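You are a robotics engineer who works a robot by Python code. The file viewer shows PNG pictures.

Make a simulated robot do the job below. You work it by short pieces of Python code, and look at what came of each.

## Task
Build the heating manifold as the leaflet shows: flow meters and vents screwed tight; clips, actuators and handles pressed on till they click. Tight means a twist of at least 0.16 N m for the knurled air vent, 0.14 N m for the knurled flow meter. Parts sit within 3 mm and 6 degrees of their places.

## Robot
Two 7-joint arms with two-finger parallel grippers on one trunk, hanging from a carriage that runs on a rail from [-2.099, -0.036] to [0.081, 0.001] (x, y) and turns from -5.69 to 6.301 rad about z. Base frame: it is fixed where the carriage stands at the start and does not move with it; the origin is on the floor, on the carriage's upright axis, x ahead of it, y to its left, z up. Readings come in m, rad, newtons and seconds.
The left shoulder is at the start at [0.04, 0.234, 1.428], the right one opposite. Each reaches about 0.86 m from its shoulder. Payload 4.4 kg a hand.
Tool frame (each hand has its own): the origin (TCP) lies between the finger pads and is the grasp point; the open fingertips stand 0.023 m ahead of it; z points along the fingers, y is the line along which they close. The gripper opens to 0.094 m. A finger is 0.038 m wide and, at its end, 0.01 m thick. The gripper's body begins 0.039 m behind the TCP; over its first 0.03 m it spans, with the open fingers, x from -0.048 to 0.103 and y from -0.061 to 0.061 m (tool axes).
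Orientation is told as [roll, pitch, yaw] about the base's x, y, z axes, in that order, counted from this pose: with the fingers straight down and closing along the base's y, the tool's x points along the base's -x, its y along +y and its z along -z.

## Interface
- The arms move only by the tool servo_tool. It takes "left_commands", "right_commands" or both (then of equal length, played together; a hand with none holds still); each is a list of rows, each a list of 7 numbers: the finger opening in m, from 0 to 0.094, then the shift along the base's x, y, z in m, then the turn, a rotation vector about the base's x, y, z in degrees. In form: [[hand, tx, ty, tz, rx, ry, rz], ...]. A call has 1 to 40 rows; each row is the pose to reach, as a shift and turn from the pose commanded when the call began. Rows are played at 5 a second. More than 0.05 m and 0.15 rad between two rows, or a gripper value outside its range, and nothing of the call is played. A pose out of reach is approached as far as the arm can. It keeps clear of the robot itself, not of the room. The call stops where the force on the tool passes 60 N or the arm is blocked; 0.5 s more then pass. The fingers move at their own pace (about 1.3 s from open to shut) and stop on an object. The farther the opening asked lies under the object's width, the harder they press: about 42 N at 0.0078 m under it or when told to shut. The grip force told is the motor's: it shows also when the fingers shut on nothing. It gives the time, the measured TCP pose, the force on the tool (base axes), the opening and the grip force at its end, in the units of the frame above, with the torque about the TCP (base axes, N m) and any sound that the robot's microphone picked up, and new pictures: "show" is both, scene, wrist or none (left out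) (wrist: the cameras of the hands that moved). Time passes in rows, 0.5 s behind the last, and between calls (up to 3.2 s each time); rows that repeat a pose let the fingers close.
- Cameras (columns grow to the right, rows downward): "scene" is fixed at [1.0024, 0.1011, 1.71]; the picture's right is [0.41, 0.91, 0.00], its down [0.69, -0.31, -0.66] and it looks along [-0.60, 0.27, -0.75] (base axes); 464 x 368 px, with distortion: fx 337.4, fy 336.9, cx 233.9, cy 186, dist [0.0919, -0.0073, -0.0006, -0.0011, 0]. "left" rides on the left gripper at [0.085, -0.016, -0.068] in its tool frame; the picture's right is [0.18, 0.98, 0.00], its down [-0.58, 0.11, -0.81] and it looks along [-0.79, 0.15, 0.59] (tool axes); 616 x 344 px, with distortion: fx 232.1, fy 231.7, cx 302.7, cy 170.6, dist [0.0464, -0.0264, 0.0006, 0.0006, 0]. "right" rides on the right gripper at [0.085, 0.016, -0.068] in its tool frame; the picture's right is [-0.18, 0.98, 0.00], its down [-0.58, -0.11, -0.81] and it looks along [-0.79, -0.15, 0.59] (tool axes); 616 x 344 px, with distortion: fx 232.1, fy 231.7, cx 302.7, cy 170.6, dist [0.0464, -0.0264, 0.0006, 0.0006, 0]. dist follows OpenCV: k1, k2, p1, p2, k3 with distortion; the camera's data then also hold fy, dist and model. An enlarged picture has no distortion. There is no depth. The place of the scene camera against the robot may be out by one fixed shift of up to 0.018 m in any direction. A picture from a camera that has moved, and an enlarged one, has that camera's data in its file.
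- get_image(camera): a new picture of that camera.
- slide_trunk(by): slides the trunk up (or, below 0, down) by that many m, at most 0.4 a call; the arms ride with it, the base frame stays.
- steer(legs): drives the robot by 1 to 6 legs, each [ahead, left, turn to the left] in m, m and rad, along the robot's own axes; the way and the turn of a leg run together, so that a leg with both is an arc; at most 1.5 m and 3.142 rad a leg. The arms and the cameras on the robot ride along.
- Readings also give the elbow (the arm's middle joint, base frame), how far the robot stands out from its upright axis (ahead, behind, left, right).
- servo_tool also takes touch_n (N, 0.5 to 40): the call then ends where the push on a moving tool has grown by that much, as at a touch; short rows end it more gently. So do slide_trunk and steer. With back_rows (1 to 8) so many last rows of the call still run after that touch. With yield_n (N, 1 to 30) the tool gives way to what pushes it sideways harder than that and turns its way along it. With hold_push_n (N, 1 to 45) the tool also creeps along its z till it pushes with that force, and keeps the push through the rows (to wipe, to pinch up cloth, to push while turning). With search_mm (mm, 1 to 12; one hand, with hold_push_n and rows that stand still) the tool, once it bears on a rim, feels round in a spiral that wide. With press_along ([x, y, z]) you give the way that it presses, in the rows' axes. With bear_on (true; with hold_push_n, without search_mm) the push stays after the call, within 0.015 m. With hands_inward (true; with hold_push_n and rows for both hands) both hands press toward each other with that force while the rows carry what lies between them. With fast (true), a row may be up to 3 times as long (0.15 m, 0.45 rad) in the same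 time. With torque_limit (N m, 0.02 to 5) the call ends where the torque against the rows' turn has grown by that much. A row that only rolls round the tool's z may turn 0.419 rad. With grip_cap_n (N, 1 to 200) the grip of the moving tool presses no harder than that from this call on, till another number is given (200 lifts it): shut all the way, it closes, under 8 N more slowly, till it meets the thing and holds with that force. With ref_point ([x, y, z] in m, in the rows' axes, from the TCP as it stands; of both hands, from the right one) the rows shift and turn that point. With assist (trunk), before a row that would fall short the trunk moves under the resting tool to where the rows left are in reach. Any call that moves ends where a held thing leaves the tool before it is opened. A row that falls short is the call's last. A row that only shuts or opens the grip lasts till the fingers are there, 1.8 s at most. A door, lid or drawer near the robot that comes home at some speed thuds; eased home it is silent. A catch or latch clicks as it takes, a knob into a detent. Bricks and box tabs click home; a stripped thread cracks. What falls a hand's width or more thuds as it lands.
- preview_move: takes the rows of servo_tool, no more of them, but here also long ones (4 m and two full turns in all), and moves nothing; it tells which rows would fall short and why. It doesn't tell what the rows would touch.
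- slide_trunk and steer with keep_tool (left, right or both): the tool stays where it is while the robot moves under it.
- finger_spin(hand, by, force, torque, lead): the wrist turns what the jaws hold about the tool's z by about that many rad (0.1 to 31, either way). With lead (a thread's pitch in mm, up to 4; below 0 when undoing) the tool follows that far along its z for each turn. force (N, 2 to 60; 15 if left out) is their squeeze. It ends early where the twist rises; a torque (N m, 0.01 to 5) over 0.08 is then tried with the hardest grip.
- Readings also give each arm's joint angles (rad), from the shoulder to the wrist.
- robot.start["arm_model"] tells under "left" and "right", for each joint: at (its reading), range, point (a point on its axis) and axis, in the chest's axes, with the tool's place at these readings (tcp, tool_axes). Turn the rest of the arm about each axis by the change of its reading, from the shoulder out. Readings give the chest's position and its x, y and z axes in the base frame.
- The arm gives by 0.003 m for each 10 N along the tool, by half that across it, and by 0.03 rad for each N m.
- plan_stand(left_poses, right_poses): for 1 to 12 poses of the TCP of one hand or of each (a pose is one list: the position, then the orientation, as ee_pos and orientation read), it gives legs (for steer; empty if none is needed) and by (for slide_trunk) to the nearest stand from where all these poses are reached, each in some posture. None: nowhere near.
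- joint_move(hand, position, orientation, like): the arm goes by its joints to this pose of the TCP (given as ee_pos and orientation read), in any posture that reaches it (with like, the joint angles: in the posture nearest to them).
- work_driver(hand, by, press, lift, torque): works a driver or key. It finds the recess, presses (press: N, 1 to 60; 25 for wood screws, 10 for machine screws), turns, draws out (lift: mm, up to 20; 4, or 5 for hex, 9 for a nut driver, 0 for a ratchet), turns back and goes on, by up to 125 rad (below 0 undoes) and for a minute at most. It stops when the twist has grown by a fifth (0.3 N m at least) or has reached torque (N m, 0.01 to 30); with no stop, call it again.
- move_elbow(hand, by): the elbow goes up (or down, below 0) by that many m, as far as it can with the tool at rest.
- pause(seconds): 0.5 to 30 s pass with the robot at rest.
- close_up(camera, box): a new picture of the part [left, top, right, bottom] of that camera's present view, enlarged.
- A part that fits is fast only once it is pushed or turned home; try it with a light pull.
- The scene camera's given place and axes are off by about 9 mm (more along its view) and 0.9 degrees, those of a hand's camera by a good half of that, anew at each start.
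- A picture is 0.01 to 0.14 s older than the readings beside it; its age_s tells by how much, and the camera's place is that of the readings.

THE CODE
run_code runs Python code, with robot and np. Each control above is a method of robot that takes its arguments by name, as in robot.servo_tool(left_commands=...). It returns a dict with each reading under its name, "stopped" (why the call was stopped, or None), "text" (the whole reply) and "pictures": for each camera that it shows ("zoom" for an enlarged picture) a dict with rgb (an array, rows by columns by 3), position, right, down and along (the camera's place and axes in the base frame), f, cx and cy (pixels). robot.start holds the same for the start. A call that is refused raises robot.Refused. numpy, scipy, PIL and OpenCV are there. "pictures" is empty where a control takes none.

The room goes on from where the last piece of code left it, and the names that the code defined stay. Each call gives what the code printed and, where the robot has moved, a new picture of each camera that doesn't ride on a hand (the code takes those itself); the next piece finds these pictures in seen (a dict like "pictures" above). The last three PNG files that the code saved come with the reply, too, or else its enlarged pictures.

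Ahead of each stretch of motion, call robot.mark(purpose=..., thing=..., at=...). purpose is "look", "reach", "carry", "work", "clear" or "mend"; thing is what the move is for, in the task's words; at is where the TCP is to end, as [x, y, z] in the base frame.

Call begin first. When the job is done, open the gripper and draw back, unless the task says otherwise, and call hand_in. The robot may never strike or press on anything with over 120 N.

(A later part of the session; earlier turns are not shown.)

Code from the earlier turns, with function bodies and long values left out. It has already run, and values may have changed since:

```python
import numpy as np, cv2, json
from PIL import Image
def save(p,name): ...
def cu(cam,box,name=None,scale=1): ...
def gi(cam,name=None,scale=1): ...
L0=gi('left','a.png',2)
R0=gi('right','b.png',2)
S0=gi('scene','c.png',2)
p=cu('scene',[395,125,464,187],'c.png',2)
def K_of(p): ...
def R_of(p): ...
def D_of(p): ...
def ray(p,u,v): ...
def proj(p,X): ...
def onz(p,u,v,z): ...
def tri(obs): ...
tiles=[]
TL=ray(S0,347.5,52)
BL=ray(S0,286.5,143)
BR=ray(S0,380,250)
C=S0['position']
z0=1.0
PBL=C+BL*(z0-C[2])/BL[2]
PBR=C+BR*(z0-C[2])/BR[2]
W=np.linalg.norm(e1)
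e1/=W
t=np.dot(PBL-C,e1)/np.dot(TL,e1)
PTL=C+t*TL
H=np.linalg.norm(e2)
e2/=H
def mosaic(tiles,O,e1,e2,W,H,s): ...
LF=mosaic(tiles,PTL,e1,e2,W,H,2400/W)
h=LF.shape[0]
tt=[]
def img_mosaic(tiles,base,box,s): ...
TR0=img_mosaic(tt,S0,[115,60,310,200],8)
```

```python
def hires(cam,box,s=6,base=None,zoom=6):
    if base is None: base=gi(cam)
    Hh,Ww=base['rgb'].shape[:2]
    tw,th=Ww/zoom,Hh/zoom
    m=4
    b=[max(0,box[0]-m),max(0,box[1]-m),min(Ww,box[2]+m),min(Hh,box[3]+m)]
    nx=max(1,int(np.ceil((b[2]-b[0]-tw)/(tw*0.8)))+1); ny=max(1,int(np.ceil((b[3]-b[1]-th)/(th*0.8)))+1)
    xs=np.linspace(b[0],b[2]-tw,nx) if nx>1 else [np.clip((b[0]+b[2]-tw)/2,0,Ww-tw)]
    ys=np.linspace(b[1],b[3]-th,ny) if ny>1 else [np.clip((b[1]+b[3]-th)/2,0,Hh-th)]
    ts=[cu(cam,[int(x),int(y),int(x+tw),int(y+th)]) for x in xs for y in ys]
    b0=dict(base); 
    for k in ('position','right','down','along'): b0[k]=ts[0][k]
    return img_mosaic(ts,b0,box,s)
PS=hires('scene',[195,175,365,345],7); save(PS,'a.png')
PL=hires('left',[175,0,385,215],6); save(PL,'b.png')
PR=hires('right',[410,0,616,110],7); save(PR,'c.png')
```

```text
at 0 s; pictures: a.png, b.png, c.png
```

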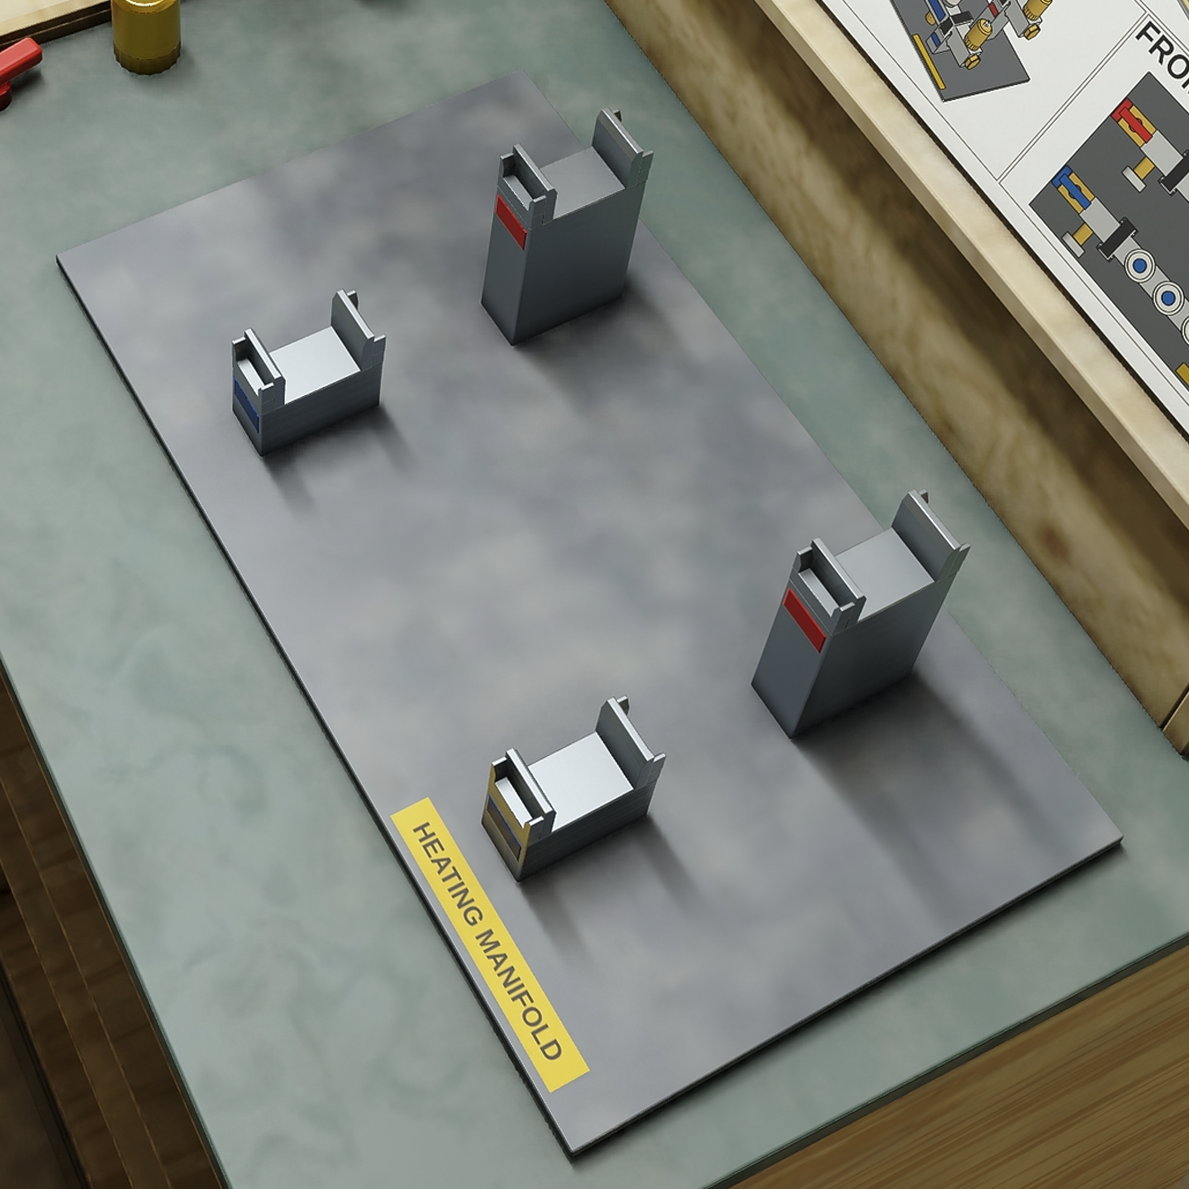

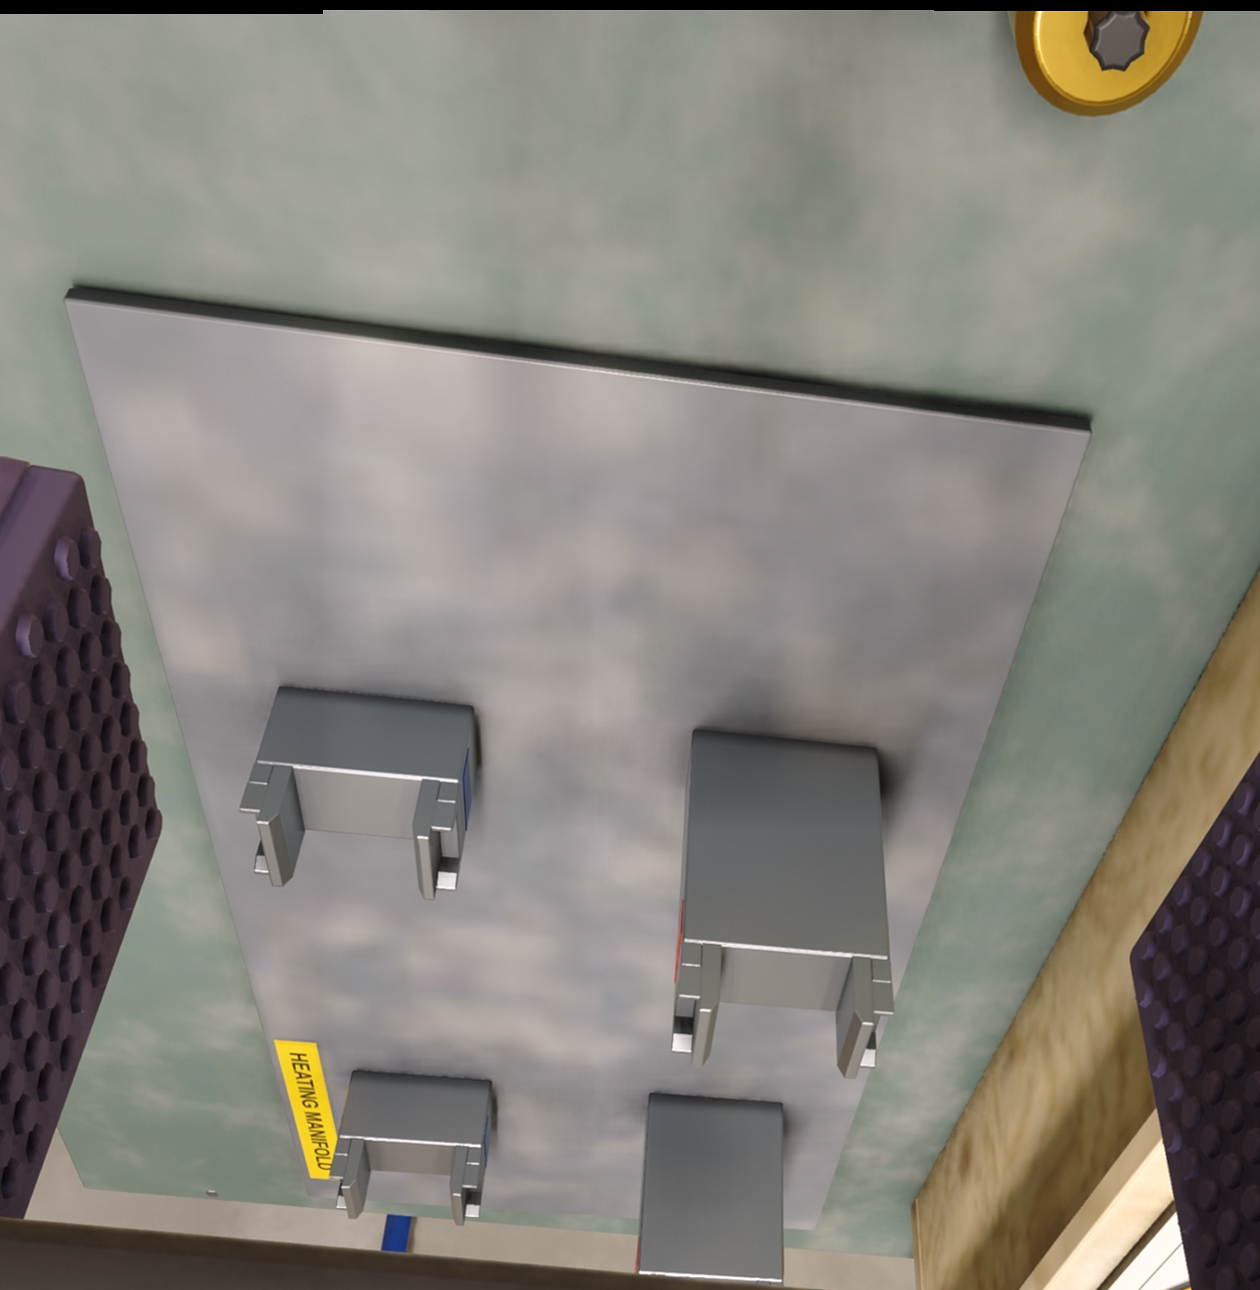

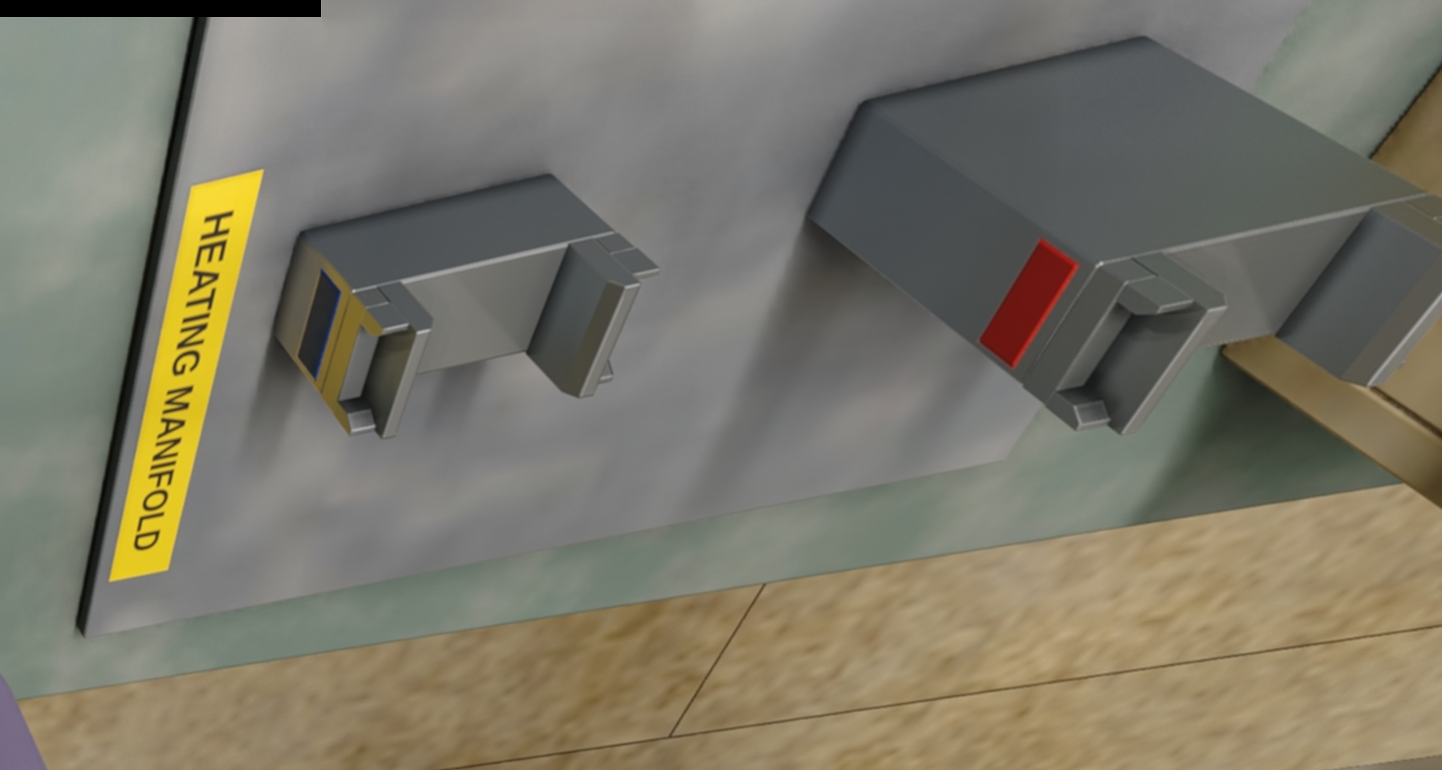

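```python
from scipy.spatial.transform import Rotation as Rot
from scipy.optimize import least_squares
PS['cam']='scene'; PL['cam']='left'; PR['cam']='right'; TR0['cam']='scene'; S0['cam']='scene'
OBS={
'P1':[(PS,57,257),(PL,65,297)],
'P2':[(PS,521,70),(PL,1090,433)],
'P3':[(PS,572,1153),(PR,86,637)],
'P4':[(PS,1123,838),(PR,1006,459),(PL,815,1229)],
'Y1':[(PS,390,816),(PL,274,1040),(PR,191,186)],
'Y2':[(PS,429,797),(PL,317,1042),(PR,264,169)],
'Y3':[(PS,551,1092),(PL,311,1177),(PR,108,582)],
'Y4':[(PS,590,1070),(PR,168,570)],
'B1a':[(PS,233,408),(PL,280,687)],
'R1a':[(PS,482,303),(PL,694,729)],
'B2a':[(PS,482,822),(PL,353,1071),(PR,301,232)],
'R2a':[(PS,752,685),(PL,650,1094),(PR,862,102)],
'R2b':[(PS,794,738),(PR,808,216)],
'B2b':[(PS,519,880),(PR,275,336)],
'vent2top':[(TR0,1058,797),(PL,1117,42)],
}
for k,o in OBS.items():
    X,res=tri(o); print(k,X.round(4),(res*1000).round(1))
```

```text
P1 [0.4067 0.2748 0.8859] [6.7 6.7]
P2 [0.3926 0.5102 0.8902] [7.7 7.7]
P3 [0.822  0.2921 0.902 ] [3.2 3.2]
P4 [0.8108 0.5328 0.8883] [7.8 7.8 8.5]
Y1 [0.6973 0.2948 0.8911] [8.7 7.3 7.7]
Y2 [0.6965 0.3109 0.8906] [8.7 7.5 7.9]
Y3 [0.8047 0.3009 0.8903] [7.6 7.1 6.8]
Y4 [0.8021 0.3093 0.904 ] [2.6 2.6]
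B1a [0.5099 0.3131 0.8893] [6.9 6.9]
R1a [0.5031 0.4316 0.8892] [6.9 6.9]
B2a [0.7128 0.3238 0.8913] [8.4 7.4 7.6]
R2a [0.7066 0.4415 0.8906] [8.4 8.2 8. ]
R2b [0.7313 0.4315 0.9063] [0.4 0.4]
B2b [0.7369 0.3167 0.9081] [2.1 2.1]
vent2top [0.3015 0.4728 0.9378] [7.5 7.5]
at 0 s; pictures: none, as the robot has not moved
```

```python
for q in (L0,robot.start['pictures']['left'],PL,R0,PR):
    print(q['position'],q['right'],q['along'])
CAL={'scene':np.zeros(6),'left':np.zeros(6),'right':np.zeros(6)}
SIG={'scene':np.array([.008,.008,.011,.009,.009,.009]),'left':np.array([.003,.003,.004,.005,.005,.005]),'right':np.array([.003,.003,.004,.005,.005,.005])}
def cal(p,c=None):
    if c is None: c=CAL[p['cam']]
    R=R_of(p); q=dict(p)
    q['position']=p['position']+R@c[:3]
    R2=R@Rot.from_rotvec(c[3:]).as_matrix()
    q['right'],q['down'],q['along']=R2[:,0],R2[:,1],R2[:,2]
    return q
def tric(obs): return tri([(cal(p),u,v) for p,u,v in obs])
def ba0(OBS,level):
    names=list(OBS); X0=np.array([tric(OBS[k])[0] for k in names])
    cams=['scene','left','right']
    def f(x):
        cs={c:x[6*i:6*i+6] for i,c in enumerate(cams)}
        X=x[19:].reshape(-1,3); r=[]
        for k,Xk in zip(names,X):
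            for p,u,v in OBS[k]:
                r+=list((proj(cal(p,cs[p['cam']]),Xk)[0]-[u,v])/1.5)
            if k in level: r.append((Xk[2]-x[18])/0.0003)
        for c in cams: r+=list(cs[c]/SIG[c])
        return np.array(r)
    s=least_squares(f,np.r_[np.concatenate([CAL[c] for c in cams]),0.89,X0.ravel()],x_scale=0.001,loss='soft_l1')
    return s,names
lev=[k for k in OBS if k!='vent2top']
s,names=ba0(OBS,lev)
for i,c in enumerate(['scene','left','right']): CAL[c]=s.x[6*i:6*i+6]; print(c,(CAL[c][:3]*1000).round(1),np.degrees(CAL[c][3:]).round(2))
print('z',s.x[18],'cost',s.cost)
PT=dict(zip(names,s.x[19:].reshape(-1,3)))
for k in PT: print(k,PT[k].round(4))
print(np.linalg.norm(PT['P1']-PT['P2']),np.linalg.norm(PT['P3']-PT['P4']),np.linalg.norm(PT['P1']-PT['P3']),np.linalg.norm(PT['P2']-PT['P4']))
cov=np.linalg.inv(s.jac.T@s.jac); print(np.sqrt(np.diag(cov))[:22].round(4))
```

```text
[0.2266 0.4075 1.2029] [-1.854e-01  9.826e-01 -5.000e-04] [ 0.7923  0.1492 -0.5917]
[0.2266 0.4075 1.2029] [-1.854e-01  9.826e-01 -5.000e-04] [ 0.7923  0.1492 -0.5917]
[0.2266 0.4075 1.2029] [-1.854e-01  9.826e-01 -5.000e-04] [ 0.7923  0.1492 -0.5917]
[0.5007 0.1101 1.309 ] [1.842e-01 9.829e-01 4.000e-04] [ 0.7913 -0.148  -0.5933]
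[0.5007 0.1101 1.309 ] [1.842e-01 9.829e-01 4.000e-04] [ 0.7913 -0.148  -0.5933]
scene [ 4.5  4.1 -2.3] [ 0.22  0.68 -0.34]
left [0.1 0.8 4.3] [-0.43 -0.02 -0.14]
right [ -1.2  -0.9 -12.6] [-0.07  0.09  0.06]
z 0.8905769563158217 cost 16.77307570516156
P1 [0.4127 0.2839 0.8904]
P2 [0.4005 0.5187 0.8906]
P3 [0.8276 0.3059 0.8904]
P4 [0.8143 0.5416 0.8904]
Y1 [0.6995 0.3025 0.8906]
Y2 [0.6987 0.3186 0.8905]
Y3 [0.8084 0.3083 0.8905]
Y4 [0.8074 0.3242 0.8906]
B1a [0.5172 0.3209 0.8908]
R1a [0.5111 0.4393 0.8906]
B2a [0.7154 0.3317 0.8907]
R2a [0.7091 0.4502 0.8907]
R2b [0.7343 0.4523 0.8906]
B2b [0.7407 0.3333 0.8907]
vent2top [0.3087 0.4807 0.9378]
0.23510464377139736 0.23604871137158603 0.4154905925047321 0.41446475121285337
[0.0059 0.0066 0.008  0.0051 0.0055 0.0047 0.0027 0.0027 0.0055 0.003
 0.0037 0.0035 0.0028 0.0027 0.0061 0.004  0.0041 0.0035 0.0059 0.0048
 0.0025 0.0059]
at 0 s; pictures: none, as the robot has not moved
```

```python
for k in OBS:
    print(k,[(p['cam'],(proj(cal(p),PT[k])[0]-[u,v]).round(1).tolist()) for p,u,v in OBS[k]])
T=cal(TR0)
zt=0.886; ztr=0.894
rough={'clipA':(240,268,ztr+.03),'clipB':(590,146,ztr+.03),'clipC':(290,496,ztr+.03),'clipD':(325,703,ztr+.03),
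'ring1':(446,240,ztr+.012),'ring2':(542,317,ztr+.012),'ring3':(538,397,ztr+.012),
'fm1':(689,108,ztr+.06),'fm2':(677,378,ztr+.06),'fm3':(543,402,ztr+.06),
'act1':(736,510,ztr+.055),'act2':(410,729,ztr+.055),'act3':(1233,294,zt+.055),
'th1':(370,568,ztr+.035),'th2':(692,700,ztr+.035),'hb':(588,636,ztr+.02),'hr':(628,1000,zt+.02),
'v1':(806,888,zt+.052),'v2':(1058,797,zt+.052),
'blue_vent':(1041,543,ztr+.06),'blue_p3':(953,432,ztr+.06),'blue_stem':(755,165,ztr+.065),'red_vent':(1229,489,ztr+.06),'red_p3':(1136,380,ztr+.06),
'tray1':(103,287,ztr+.005),'tray2':(441,1030,ztr+.005),'tray3':(770,140,ztr+.005)}
RO={k:onz(T,*v) for k,v in rough.items()}
for k in RO: print(k,RO[k].round(3))
AM=robot.start['arm_model']
def fk(hand,q,full=False):
    m=AM[hand]; R=np.eye(3); t=np.zeros(3); pts=[]; axs=[]
    for i in range(7):
        a=np.array(m['axis'][i]); a=a/np.linalg.norm(a); p=np.array(m['point'][i])
        pts.append(R@p+t); axs.append(R@a)
        Ri=Rot.from_rotvec(a*(q[i]-m['at'][i])).as_matrix()
        t=t+R@(p-Ri@p); R=R@Ri
    P=R@np.array(m['tcp'])+t; RT=R@np.array(m['tool_axes']).T
    return (P,RT,np.array(pts),np.array(axs)) if full else (P,RT)
R_DOWN=np.diag([-1.,1,-1])
def ori2R(o): return Rot.from_euler('xyz',o).as_matrix()@R_DOWN
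def R2ori(R): return Rot.from_matrix(R@R_DOWN.T).as_euler('xyz')
print(fk('right',robot.start['right_joint angles']))
```

```text
P1 [('scene', [0.1, -3.5]), ('left', [-0.4, 0.6])]
P2 [('scene', [0.5, -0.5]), ('left', [-0.3, -0.1])]
P3 [('scene', [-0.1, -2.0]), ('right', [-0.2, 2.0])]
P4 [('scene', [0.3, -3.7]), ('right', [-0.0, 0.5]), ('left', [-1.1, 0.8])]
Y1 [('scene', [0.2, -0.3]), ('left', [0.2, -0.2]), ('right', [-0.3, 0.1])]
Y2 [('scene', [-0.0, -0.3]), ('left', [-0.0, 1.0]), ('right', [-0.1, -0.1])]
Y3 [('scene', [-0.9, 0.8]), ('left', [-0.4, 0.9]), ('right', [1.3, -0.3])]
Y4 [('scene', [-0.1, 0.1]), ('right', [0.1, -0.1])]
B1a [('scene', [0.2, 2.0]), ('left', [0.3, -1.2])]
R1a [('scene', [-0.5, 0.7]), ('left', [0.5, -0.1])]
B2a [('scene', [0.2, 0.3]), ('left', [0.7, -0.5]), ('right', [-0.4, -0.2])]
R2a [('scene', [0.3, -0.4]), ('left', [0.4, -1.1]), ('right', [-0.3, 0.2])]
R2b [('scene', [-0.7, 1.7]), ('right', [0.6, -0.1])]
B2b [('scene', [0.6, 3.0]), ('right', [-0.1, -1.6])]
vent2top [('scene', [-0.1, 0.1]), ('left', [0.1, 0.0])]
clipA [-0.216  0.276  0.924]
clipB [-0.254  0.476  0.924]
clipC [-0.026  0.249  0.924]
clipD [0.118 0.225 0.924]
ring1 [-0.227  0.385  0.906]
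ring2 [-0.141  0.409  0.906]
ring3 [-0.077  0.385  0.906]
fm1 [-0.221  0.522  0.954]
fm2 [-0.     0.432  0.954]
fm3 [-0.008  0.369  0.954]
act1 [0.096 0.424 0.949]
act2 [0.176 0.249 0.949]
act3 [0.026 0.715 0.941]
th1 [0.045 0.267 0.929]
th2 [0.185 0.368 0.929]
hb [0.111 0.346 0.914]
hr [0.315 0.29  0.906]
v1 [0.315 0.367 0.938]
v2 [0.309 0.481 0.938]
blue_vent [0.177 0.536 0.954]
blue_p3 [0.089 0.534 0.954]
blue_stem [-0.148  0.531  0.959]
red_vent [0.176 0.63  0.954]
red_p3 [0.087 0.629 0.954]
tray1 [-0.266  0.212  0.899]
tray2 [0.294 0.218 0.899]
tray3 [-0.261  0.582  0.899]
(array([ 0.58585671,  0.09265875, -0.18716198]), array([[-9.99999467e-01, -1.73092424e-04, -1.02749219e-03],
       [-1.72659929e-04,  9.99999901e-01, -4.21007644e-04],
       [ 1.02756496e-03, -4.20820009e-04, -9.99999389e-01]]))
at 0 s; pictures: none, as the robot has not moved
```

```python
def Rz(d): return Rot.from_euler('z',d,degrees=True).as_matrix()
def Rx(d): return Rot.from_euler('x',d,degrees=True).as_matrix()
def Ry(d): return Rot.from_euler('y',d,degrees=True).as_matrix()
def down(yaw): return Rz(yaw)@R_DOWN
def ik(hand,P,R,q0,chestP,chestR,iters=60):
    Pl=chestR.T@(np.array(P)-chestP); Rl=chestR.T@R
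    rg=np.array(AM[hand]['range']); q=np.array(q0,float)
    for it in range(iters):
        p,Rt,pts,axs=fk(hand,q,True)
        e=np.r_[Pl-p,0.3*Rot.from_matrix(Rl@Rt.T).as_rotvec()]
        if np.linalg.norm(e)<2e-4: break
        J=np.vstack([np.cross(axs,p-pts).T,0.3*axs.T])
        for _ in range(3):
            dq=J.T@np.linalg.solve(J@J.T+1e-4*np.eye(6),e)
            bad=((q<=rg[:,0]+0.031)&(dq<0))|((q>=rg[:,1]-0.031)&(dq>0))
            if not bad.any(): break
            J[:,bad]=0
        dq*=min(1,0.25/np.abs(dq).max())
        q=np.clip(q+dq,rg[:,0]+0.03,rg[:,1]-0.03)
    return q,np.linalg.norm(e)
tests={'clipB':([-0.254,0.476,0.935],0),'clipA':([-0.216,0.276,0.935],0),'fm1':([-0.221,0.522,0.92],0),'act3':([0.026,0.715,0.925],0),'clipD':([0.118,0.225,0.93],0),'act2':([0.176,0.249,0.93],0),'hr':([0.315,0.29,0.915],0),'redvent':([0.785,0.48,1.02],0),'bluevent':([0.79,0.36,0.98],0),'bluestem':([0.45,0.345,0.98],0),'redbar':([0.0,0.63,0.93],0)}
for hd in (90,105,115,125):
  for cz in (1.40,1.33,1.27):
    out=[]
    for k,(P,y) in tests.items():
        q,e=ik('right',P,down(y),[0.7,0.7,-0.9,1.5,-1.2,1.3,-0.5],np.array([0.075,0,cz]),Rz(hd))
        out.append(f"{k}:{'X' if e>1e-3 else ''}{q[3]:.1f}")
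    print(hd,cz,' '.join(out))
poses=[list(P)+[0,0,np.radians(y)] for P,y in tests.values()]
print(robot.plan_stand(right_poses=poses))
```

```text
90 1.4 clipB:X0.8 clipA:X1.1 fm1:X0.7 act3:X0.1 clipD:2.1 act2:2.1 hr:2.1 redvent:0.6 bluevent:1.1 bluestem:2.0 redbar:X0.3
90 1.33 clipB:X0.8 clipA:X1.2 fm1:X0.7 act3:X0.1 clipD:2.3 act2:2.3 hr:2.3 redvent:0.8 bluevent:1.2 bluestem:2.2 redbar:X0.2
90 1.27 clipB:X0.8 clipA:X1.4 fm1:X0.7 act3:X0.1 clipD:2.4 act2:2.4 hr:2.4 redvent:0.9 bluevent:1.3 bluestem:2.3 redbar:0.6
105 1.4 clipB:X0.5 clipA:1.2 fm1:X0.4 act3:X0.1 clipD:2.2 act2:2.2 hr:2.2 redvent:0.9 bluevent:1.2 bluestem:2.2 redbar:0.7
105 1.33 clipB:X0.6 clipA:1.4 fm1:X0.4 act3:X0.1 clipD:2.4 act2:2.4 hr:2.4 redvent:1.0 bluevent:1.3 bluestem:2.3 redbar:1.0
105 1.27 clipB:X0.7 clipA:1.5 fm1:0.6 act3:0.5 clipD:X2.5 act2:X2.5 hr:X2.5 redvent:1.1 bluevent:1.4 bluestem:2.4 redbar:1.1
115 1.4 clipB:0.5 clipA:1.3 fm1:0.3 act3:0.2 clipD:2.3 act2:2.3 hr:2.3 redvent:0.9 bluevent:1.2 bluestem:2.2 redbar:1.0
115 1.33 clipB:0.8 clipA:1.5 fm1:0.8 act3:0.8 clipD:2.5 act2:X2.5 hr:2.4 redvent:1.1 bluevent:1.3 bluestem:2.3 redbar:1.2
115 1.27 clipB:1.0 clipA:1.6 fm1:0.9 act3:0.9 clipD:X2.5 act2:X2.5 hr:X2.5 redvent:1.1 bluevent:1.4 bluestem:2.4 redbar:1.3
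125 1.4 clipB:0.9 clipA:1.5 fm1:0.8 act3:0.8 clipD:2.3 act2:2.4 hr:2.3 redvent:0.9 bluevent:1.1 bluestem:2.2 redbar:1.2
125 1.33 clipB:1.1 clipA:1.6 fm1:1.1 act3:1.0 clipD:X2.5 act2:X2.5 hr:2.5 redvent:1.0 bluevent:1.2 bluestem:2.3 redbar:1.4
125 1.27 clipB:1.2 clipA:1.7 fm1:1.2 act3:1.2 clipD:X2.5 act2:X2.5 hr:X2.5 redvent:1.1 bluevent:1.3 bluestem:2.4 redbar:1.5
{'stopped': None, 'text': 'legs: None\nby: None', 'legs': None, 'by': None, 'pictures': {}}
at 0 s; pictures: scene
```

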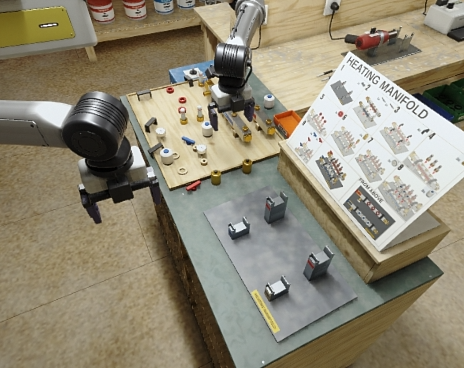

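```python
def ps(keys,yaws=None):
    poses=[list(tests[k][0])+[0,0,np.radians(tests[k][1] if yaws is None else yaws)] for k in keys]
    r=robot.plan_stand(right_poses=poses); print(keys,r['legs'],r['by'])
ps(['redbar','redvent'])
ps(['redbar','redvent','clipB'])
ps(['redbar','redvent','clipB','act3','fm1'])
ps(['redbar','redvent','clipB','act3','fm1','hr'])
ps(['redbar','redvent','clipB','act3','fm1','clipD'])
ps(['redbar','redvent','clipB','act3','fm1','act2'])
ps(['redvent','act2','hr','clipD'])
ps(['redvent','act2','hr','clipD','redbar'])
```

```text
['redbar', 'redvent'] [[0.0776, 0.0013, 0.0], [0.0, 0.0, 1.571]] -0.3
['redbar', 'redvent', 'clipB'] None None
['redbar', 'redvent', 'clipB', 'act3', 'fm1'] None None
['redbar', 'redvent', 'clipB', 'act3', 'fm1', 'hr'] None None
['redbar', 'redvent', 'clipB', 'act3', 'fm1', 'clipD'] None None
['redbar', 'redvent', 'clipB', 'act3', 'fm1', 'act2'] None None
['redvent', 'act2', 'hr', 'clipD'] [[0.0776, 0.0013, 0.0], [0.0, 0.0, 1.571]] -0.2
['redvent', 'act2', 'hr', 'clipD', 'redbar'] None None
at 0 s; pictures: scene
```

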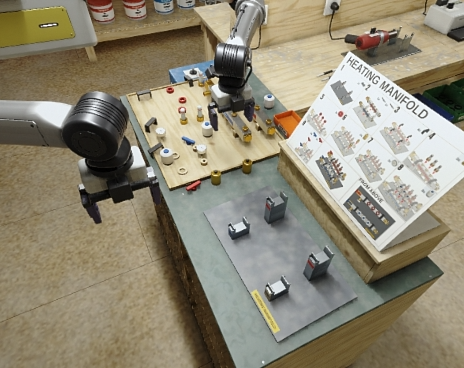

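```python
robot.mark(purpose='reach',thing='blue (return) bar',at=[-0.28,0.47,1.24])
r=robot.steer(legs=[[0.075,0.001,0.0],[0.0,0.0,2.06]])
print(r['text'])
ST=r
p=gi('right','a.png',2); p=gi('left','b.png',2)
TR1=hires('scene',[115,55,310,200],8); TR1['cam']='scene'; save(TR1,'c.png')
```

```text
time: 5.8
left_ee_pos: [-0.4484, 0.0684, 1.1343]
left_orientation: [0.001, 0.002, 2.081]
left_force: [-1.0, 0.0, 0.9]
left_wrist_torque: [-0.01, 0.0, -0.01]
left_opening: 0.0939
left_grip_force: 0.1
left_joint angles: [-0.34, 1.319, 0.051, 2.26, 1.197, -1.497, 0.653]
left_elbow: [-0.4655, -0.2557, 1.3305]
right_ee_pos: [-0.2917, 0.4682, 1.2405]
right_orientation: [0.001, -0.001, 2.081]
right_force: [0.8, -0.4, 0.4]
right_wrist_torque: [0.0, -0.02, 0.0]
right_opening: 0.0937
right_grip_force: 0.1
right_joint angles: [1.492, -0.052, -1.511, 1.054, -1.67, 1.588, -2.039]
right_elbow: [0.0362, 0.4487, 1.3995]
trunk travel left (down, up): [-0.725, 0.045]
robot x, y, heading: [0.077, -0.0002, 2.075]
stands out: [0.638, 0.094, 0.677, 0.295]
chest position: [0.0739, 0.0013, 1.4286]
chest axes: [[-0.4882, 0.8727, 0.0], [-0.8727, -0.4882, 0.0], [0.0, 0.0, 1.0]]
at 6 s; pictures: scene, a.png, b.png, c.png
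```

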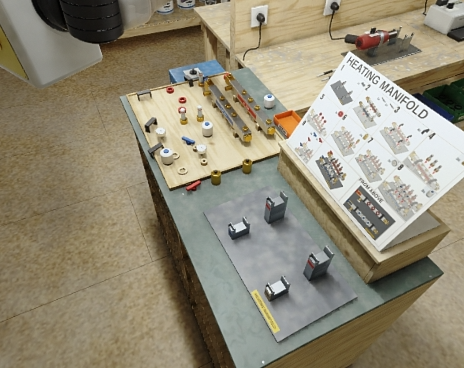

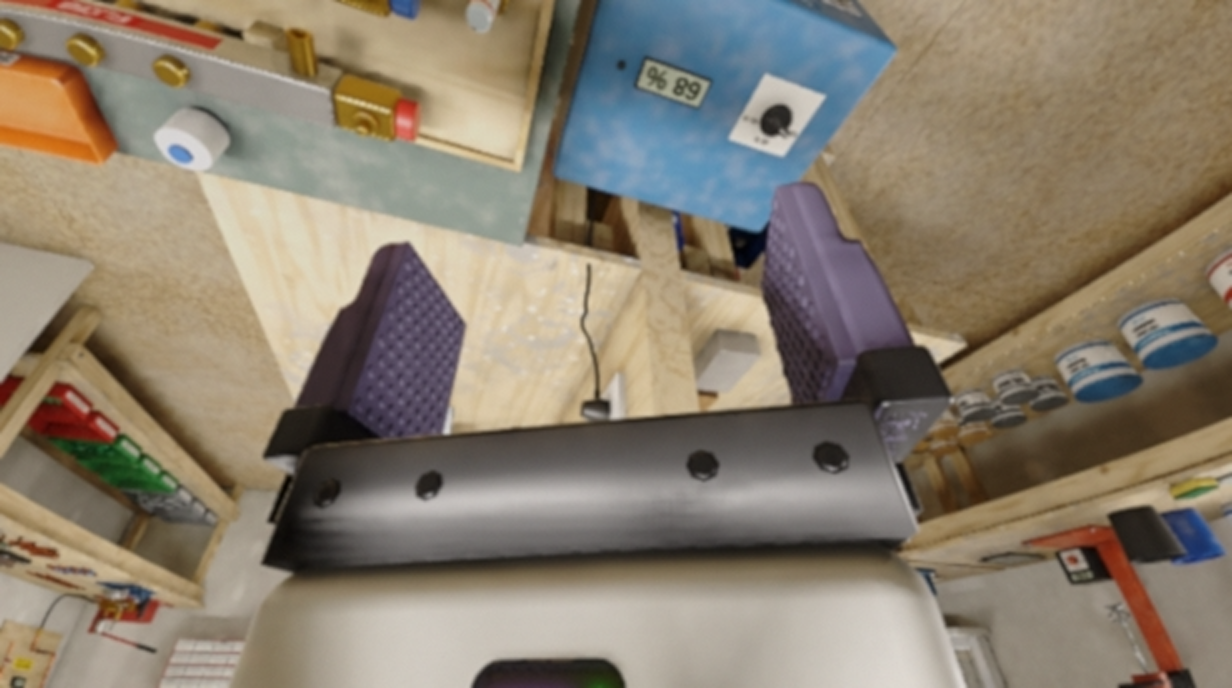

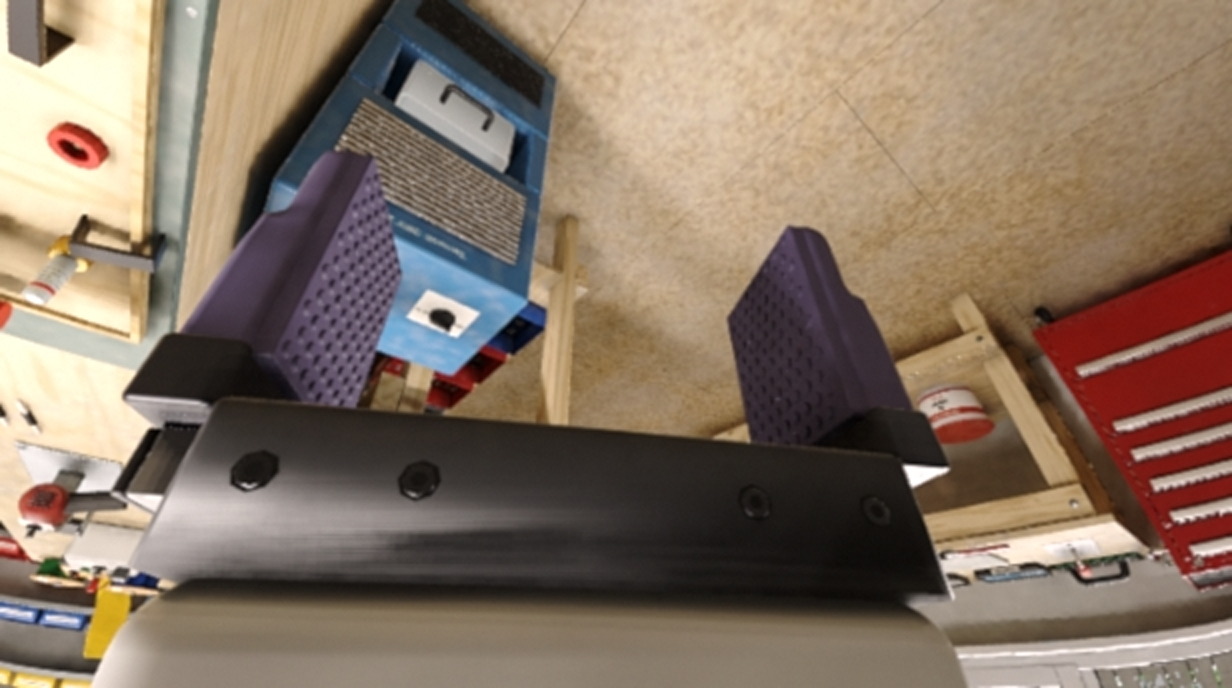

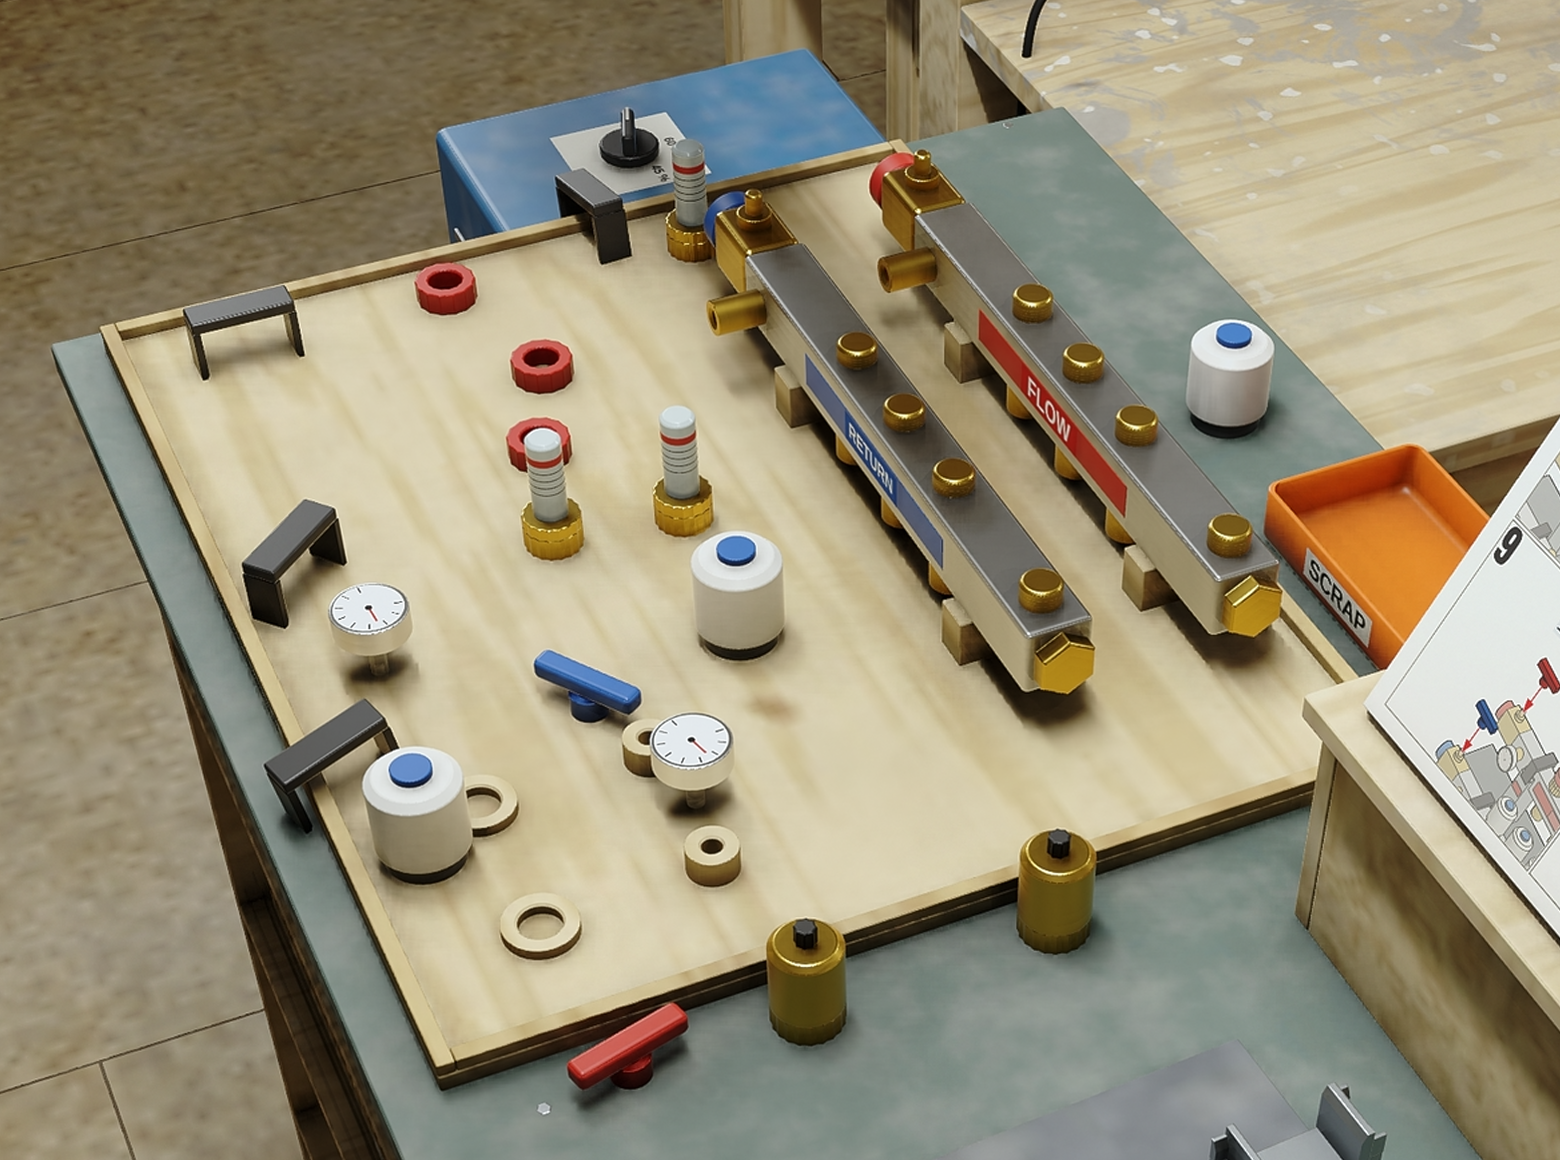

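```python
def hi(cam,box,s,name=None):
    q=hires(cam,box,s); q['cam']=cam
    if name: save(q,name)
    return q
R1=hi('right',[0,0,290,130],5.5,'a.png')
L1=hi('left',[0,0,110,190],6,'b.png')
G_R=hi('right',[120,80,490,300],4,'c.png')
print(R1['position'],R1['right'],R1['along'])
```

```text
[-0.2644  0.3854  1.309 ] [-0.9481 -0.3179 -0.0018] [-0.2553  0.7648 -0.5915]
at 6 s; pictures: a.png, b.png, c.png
```

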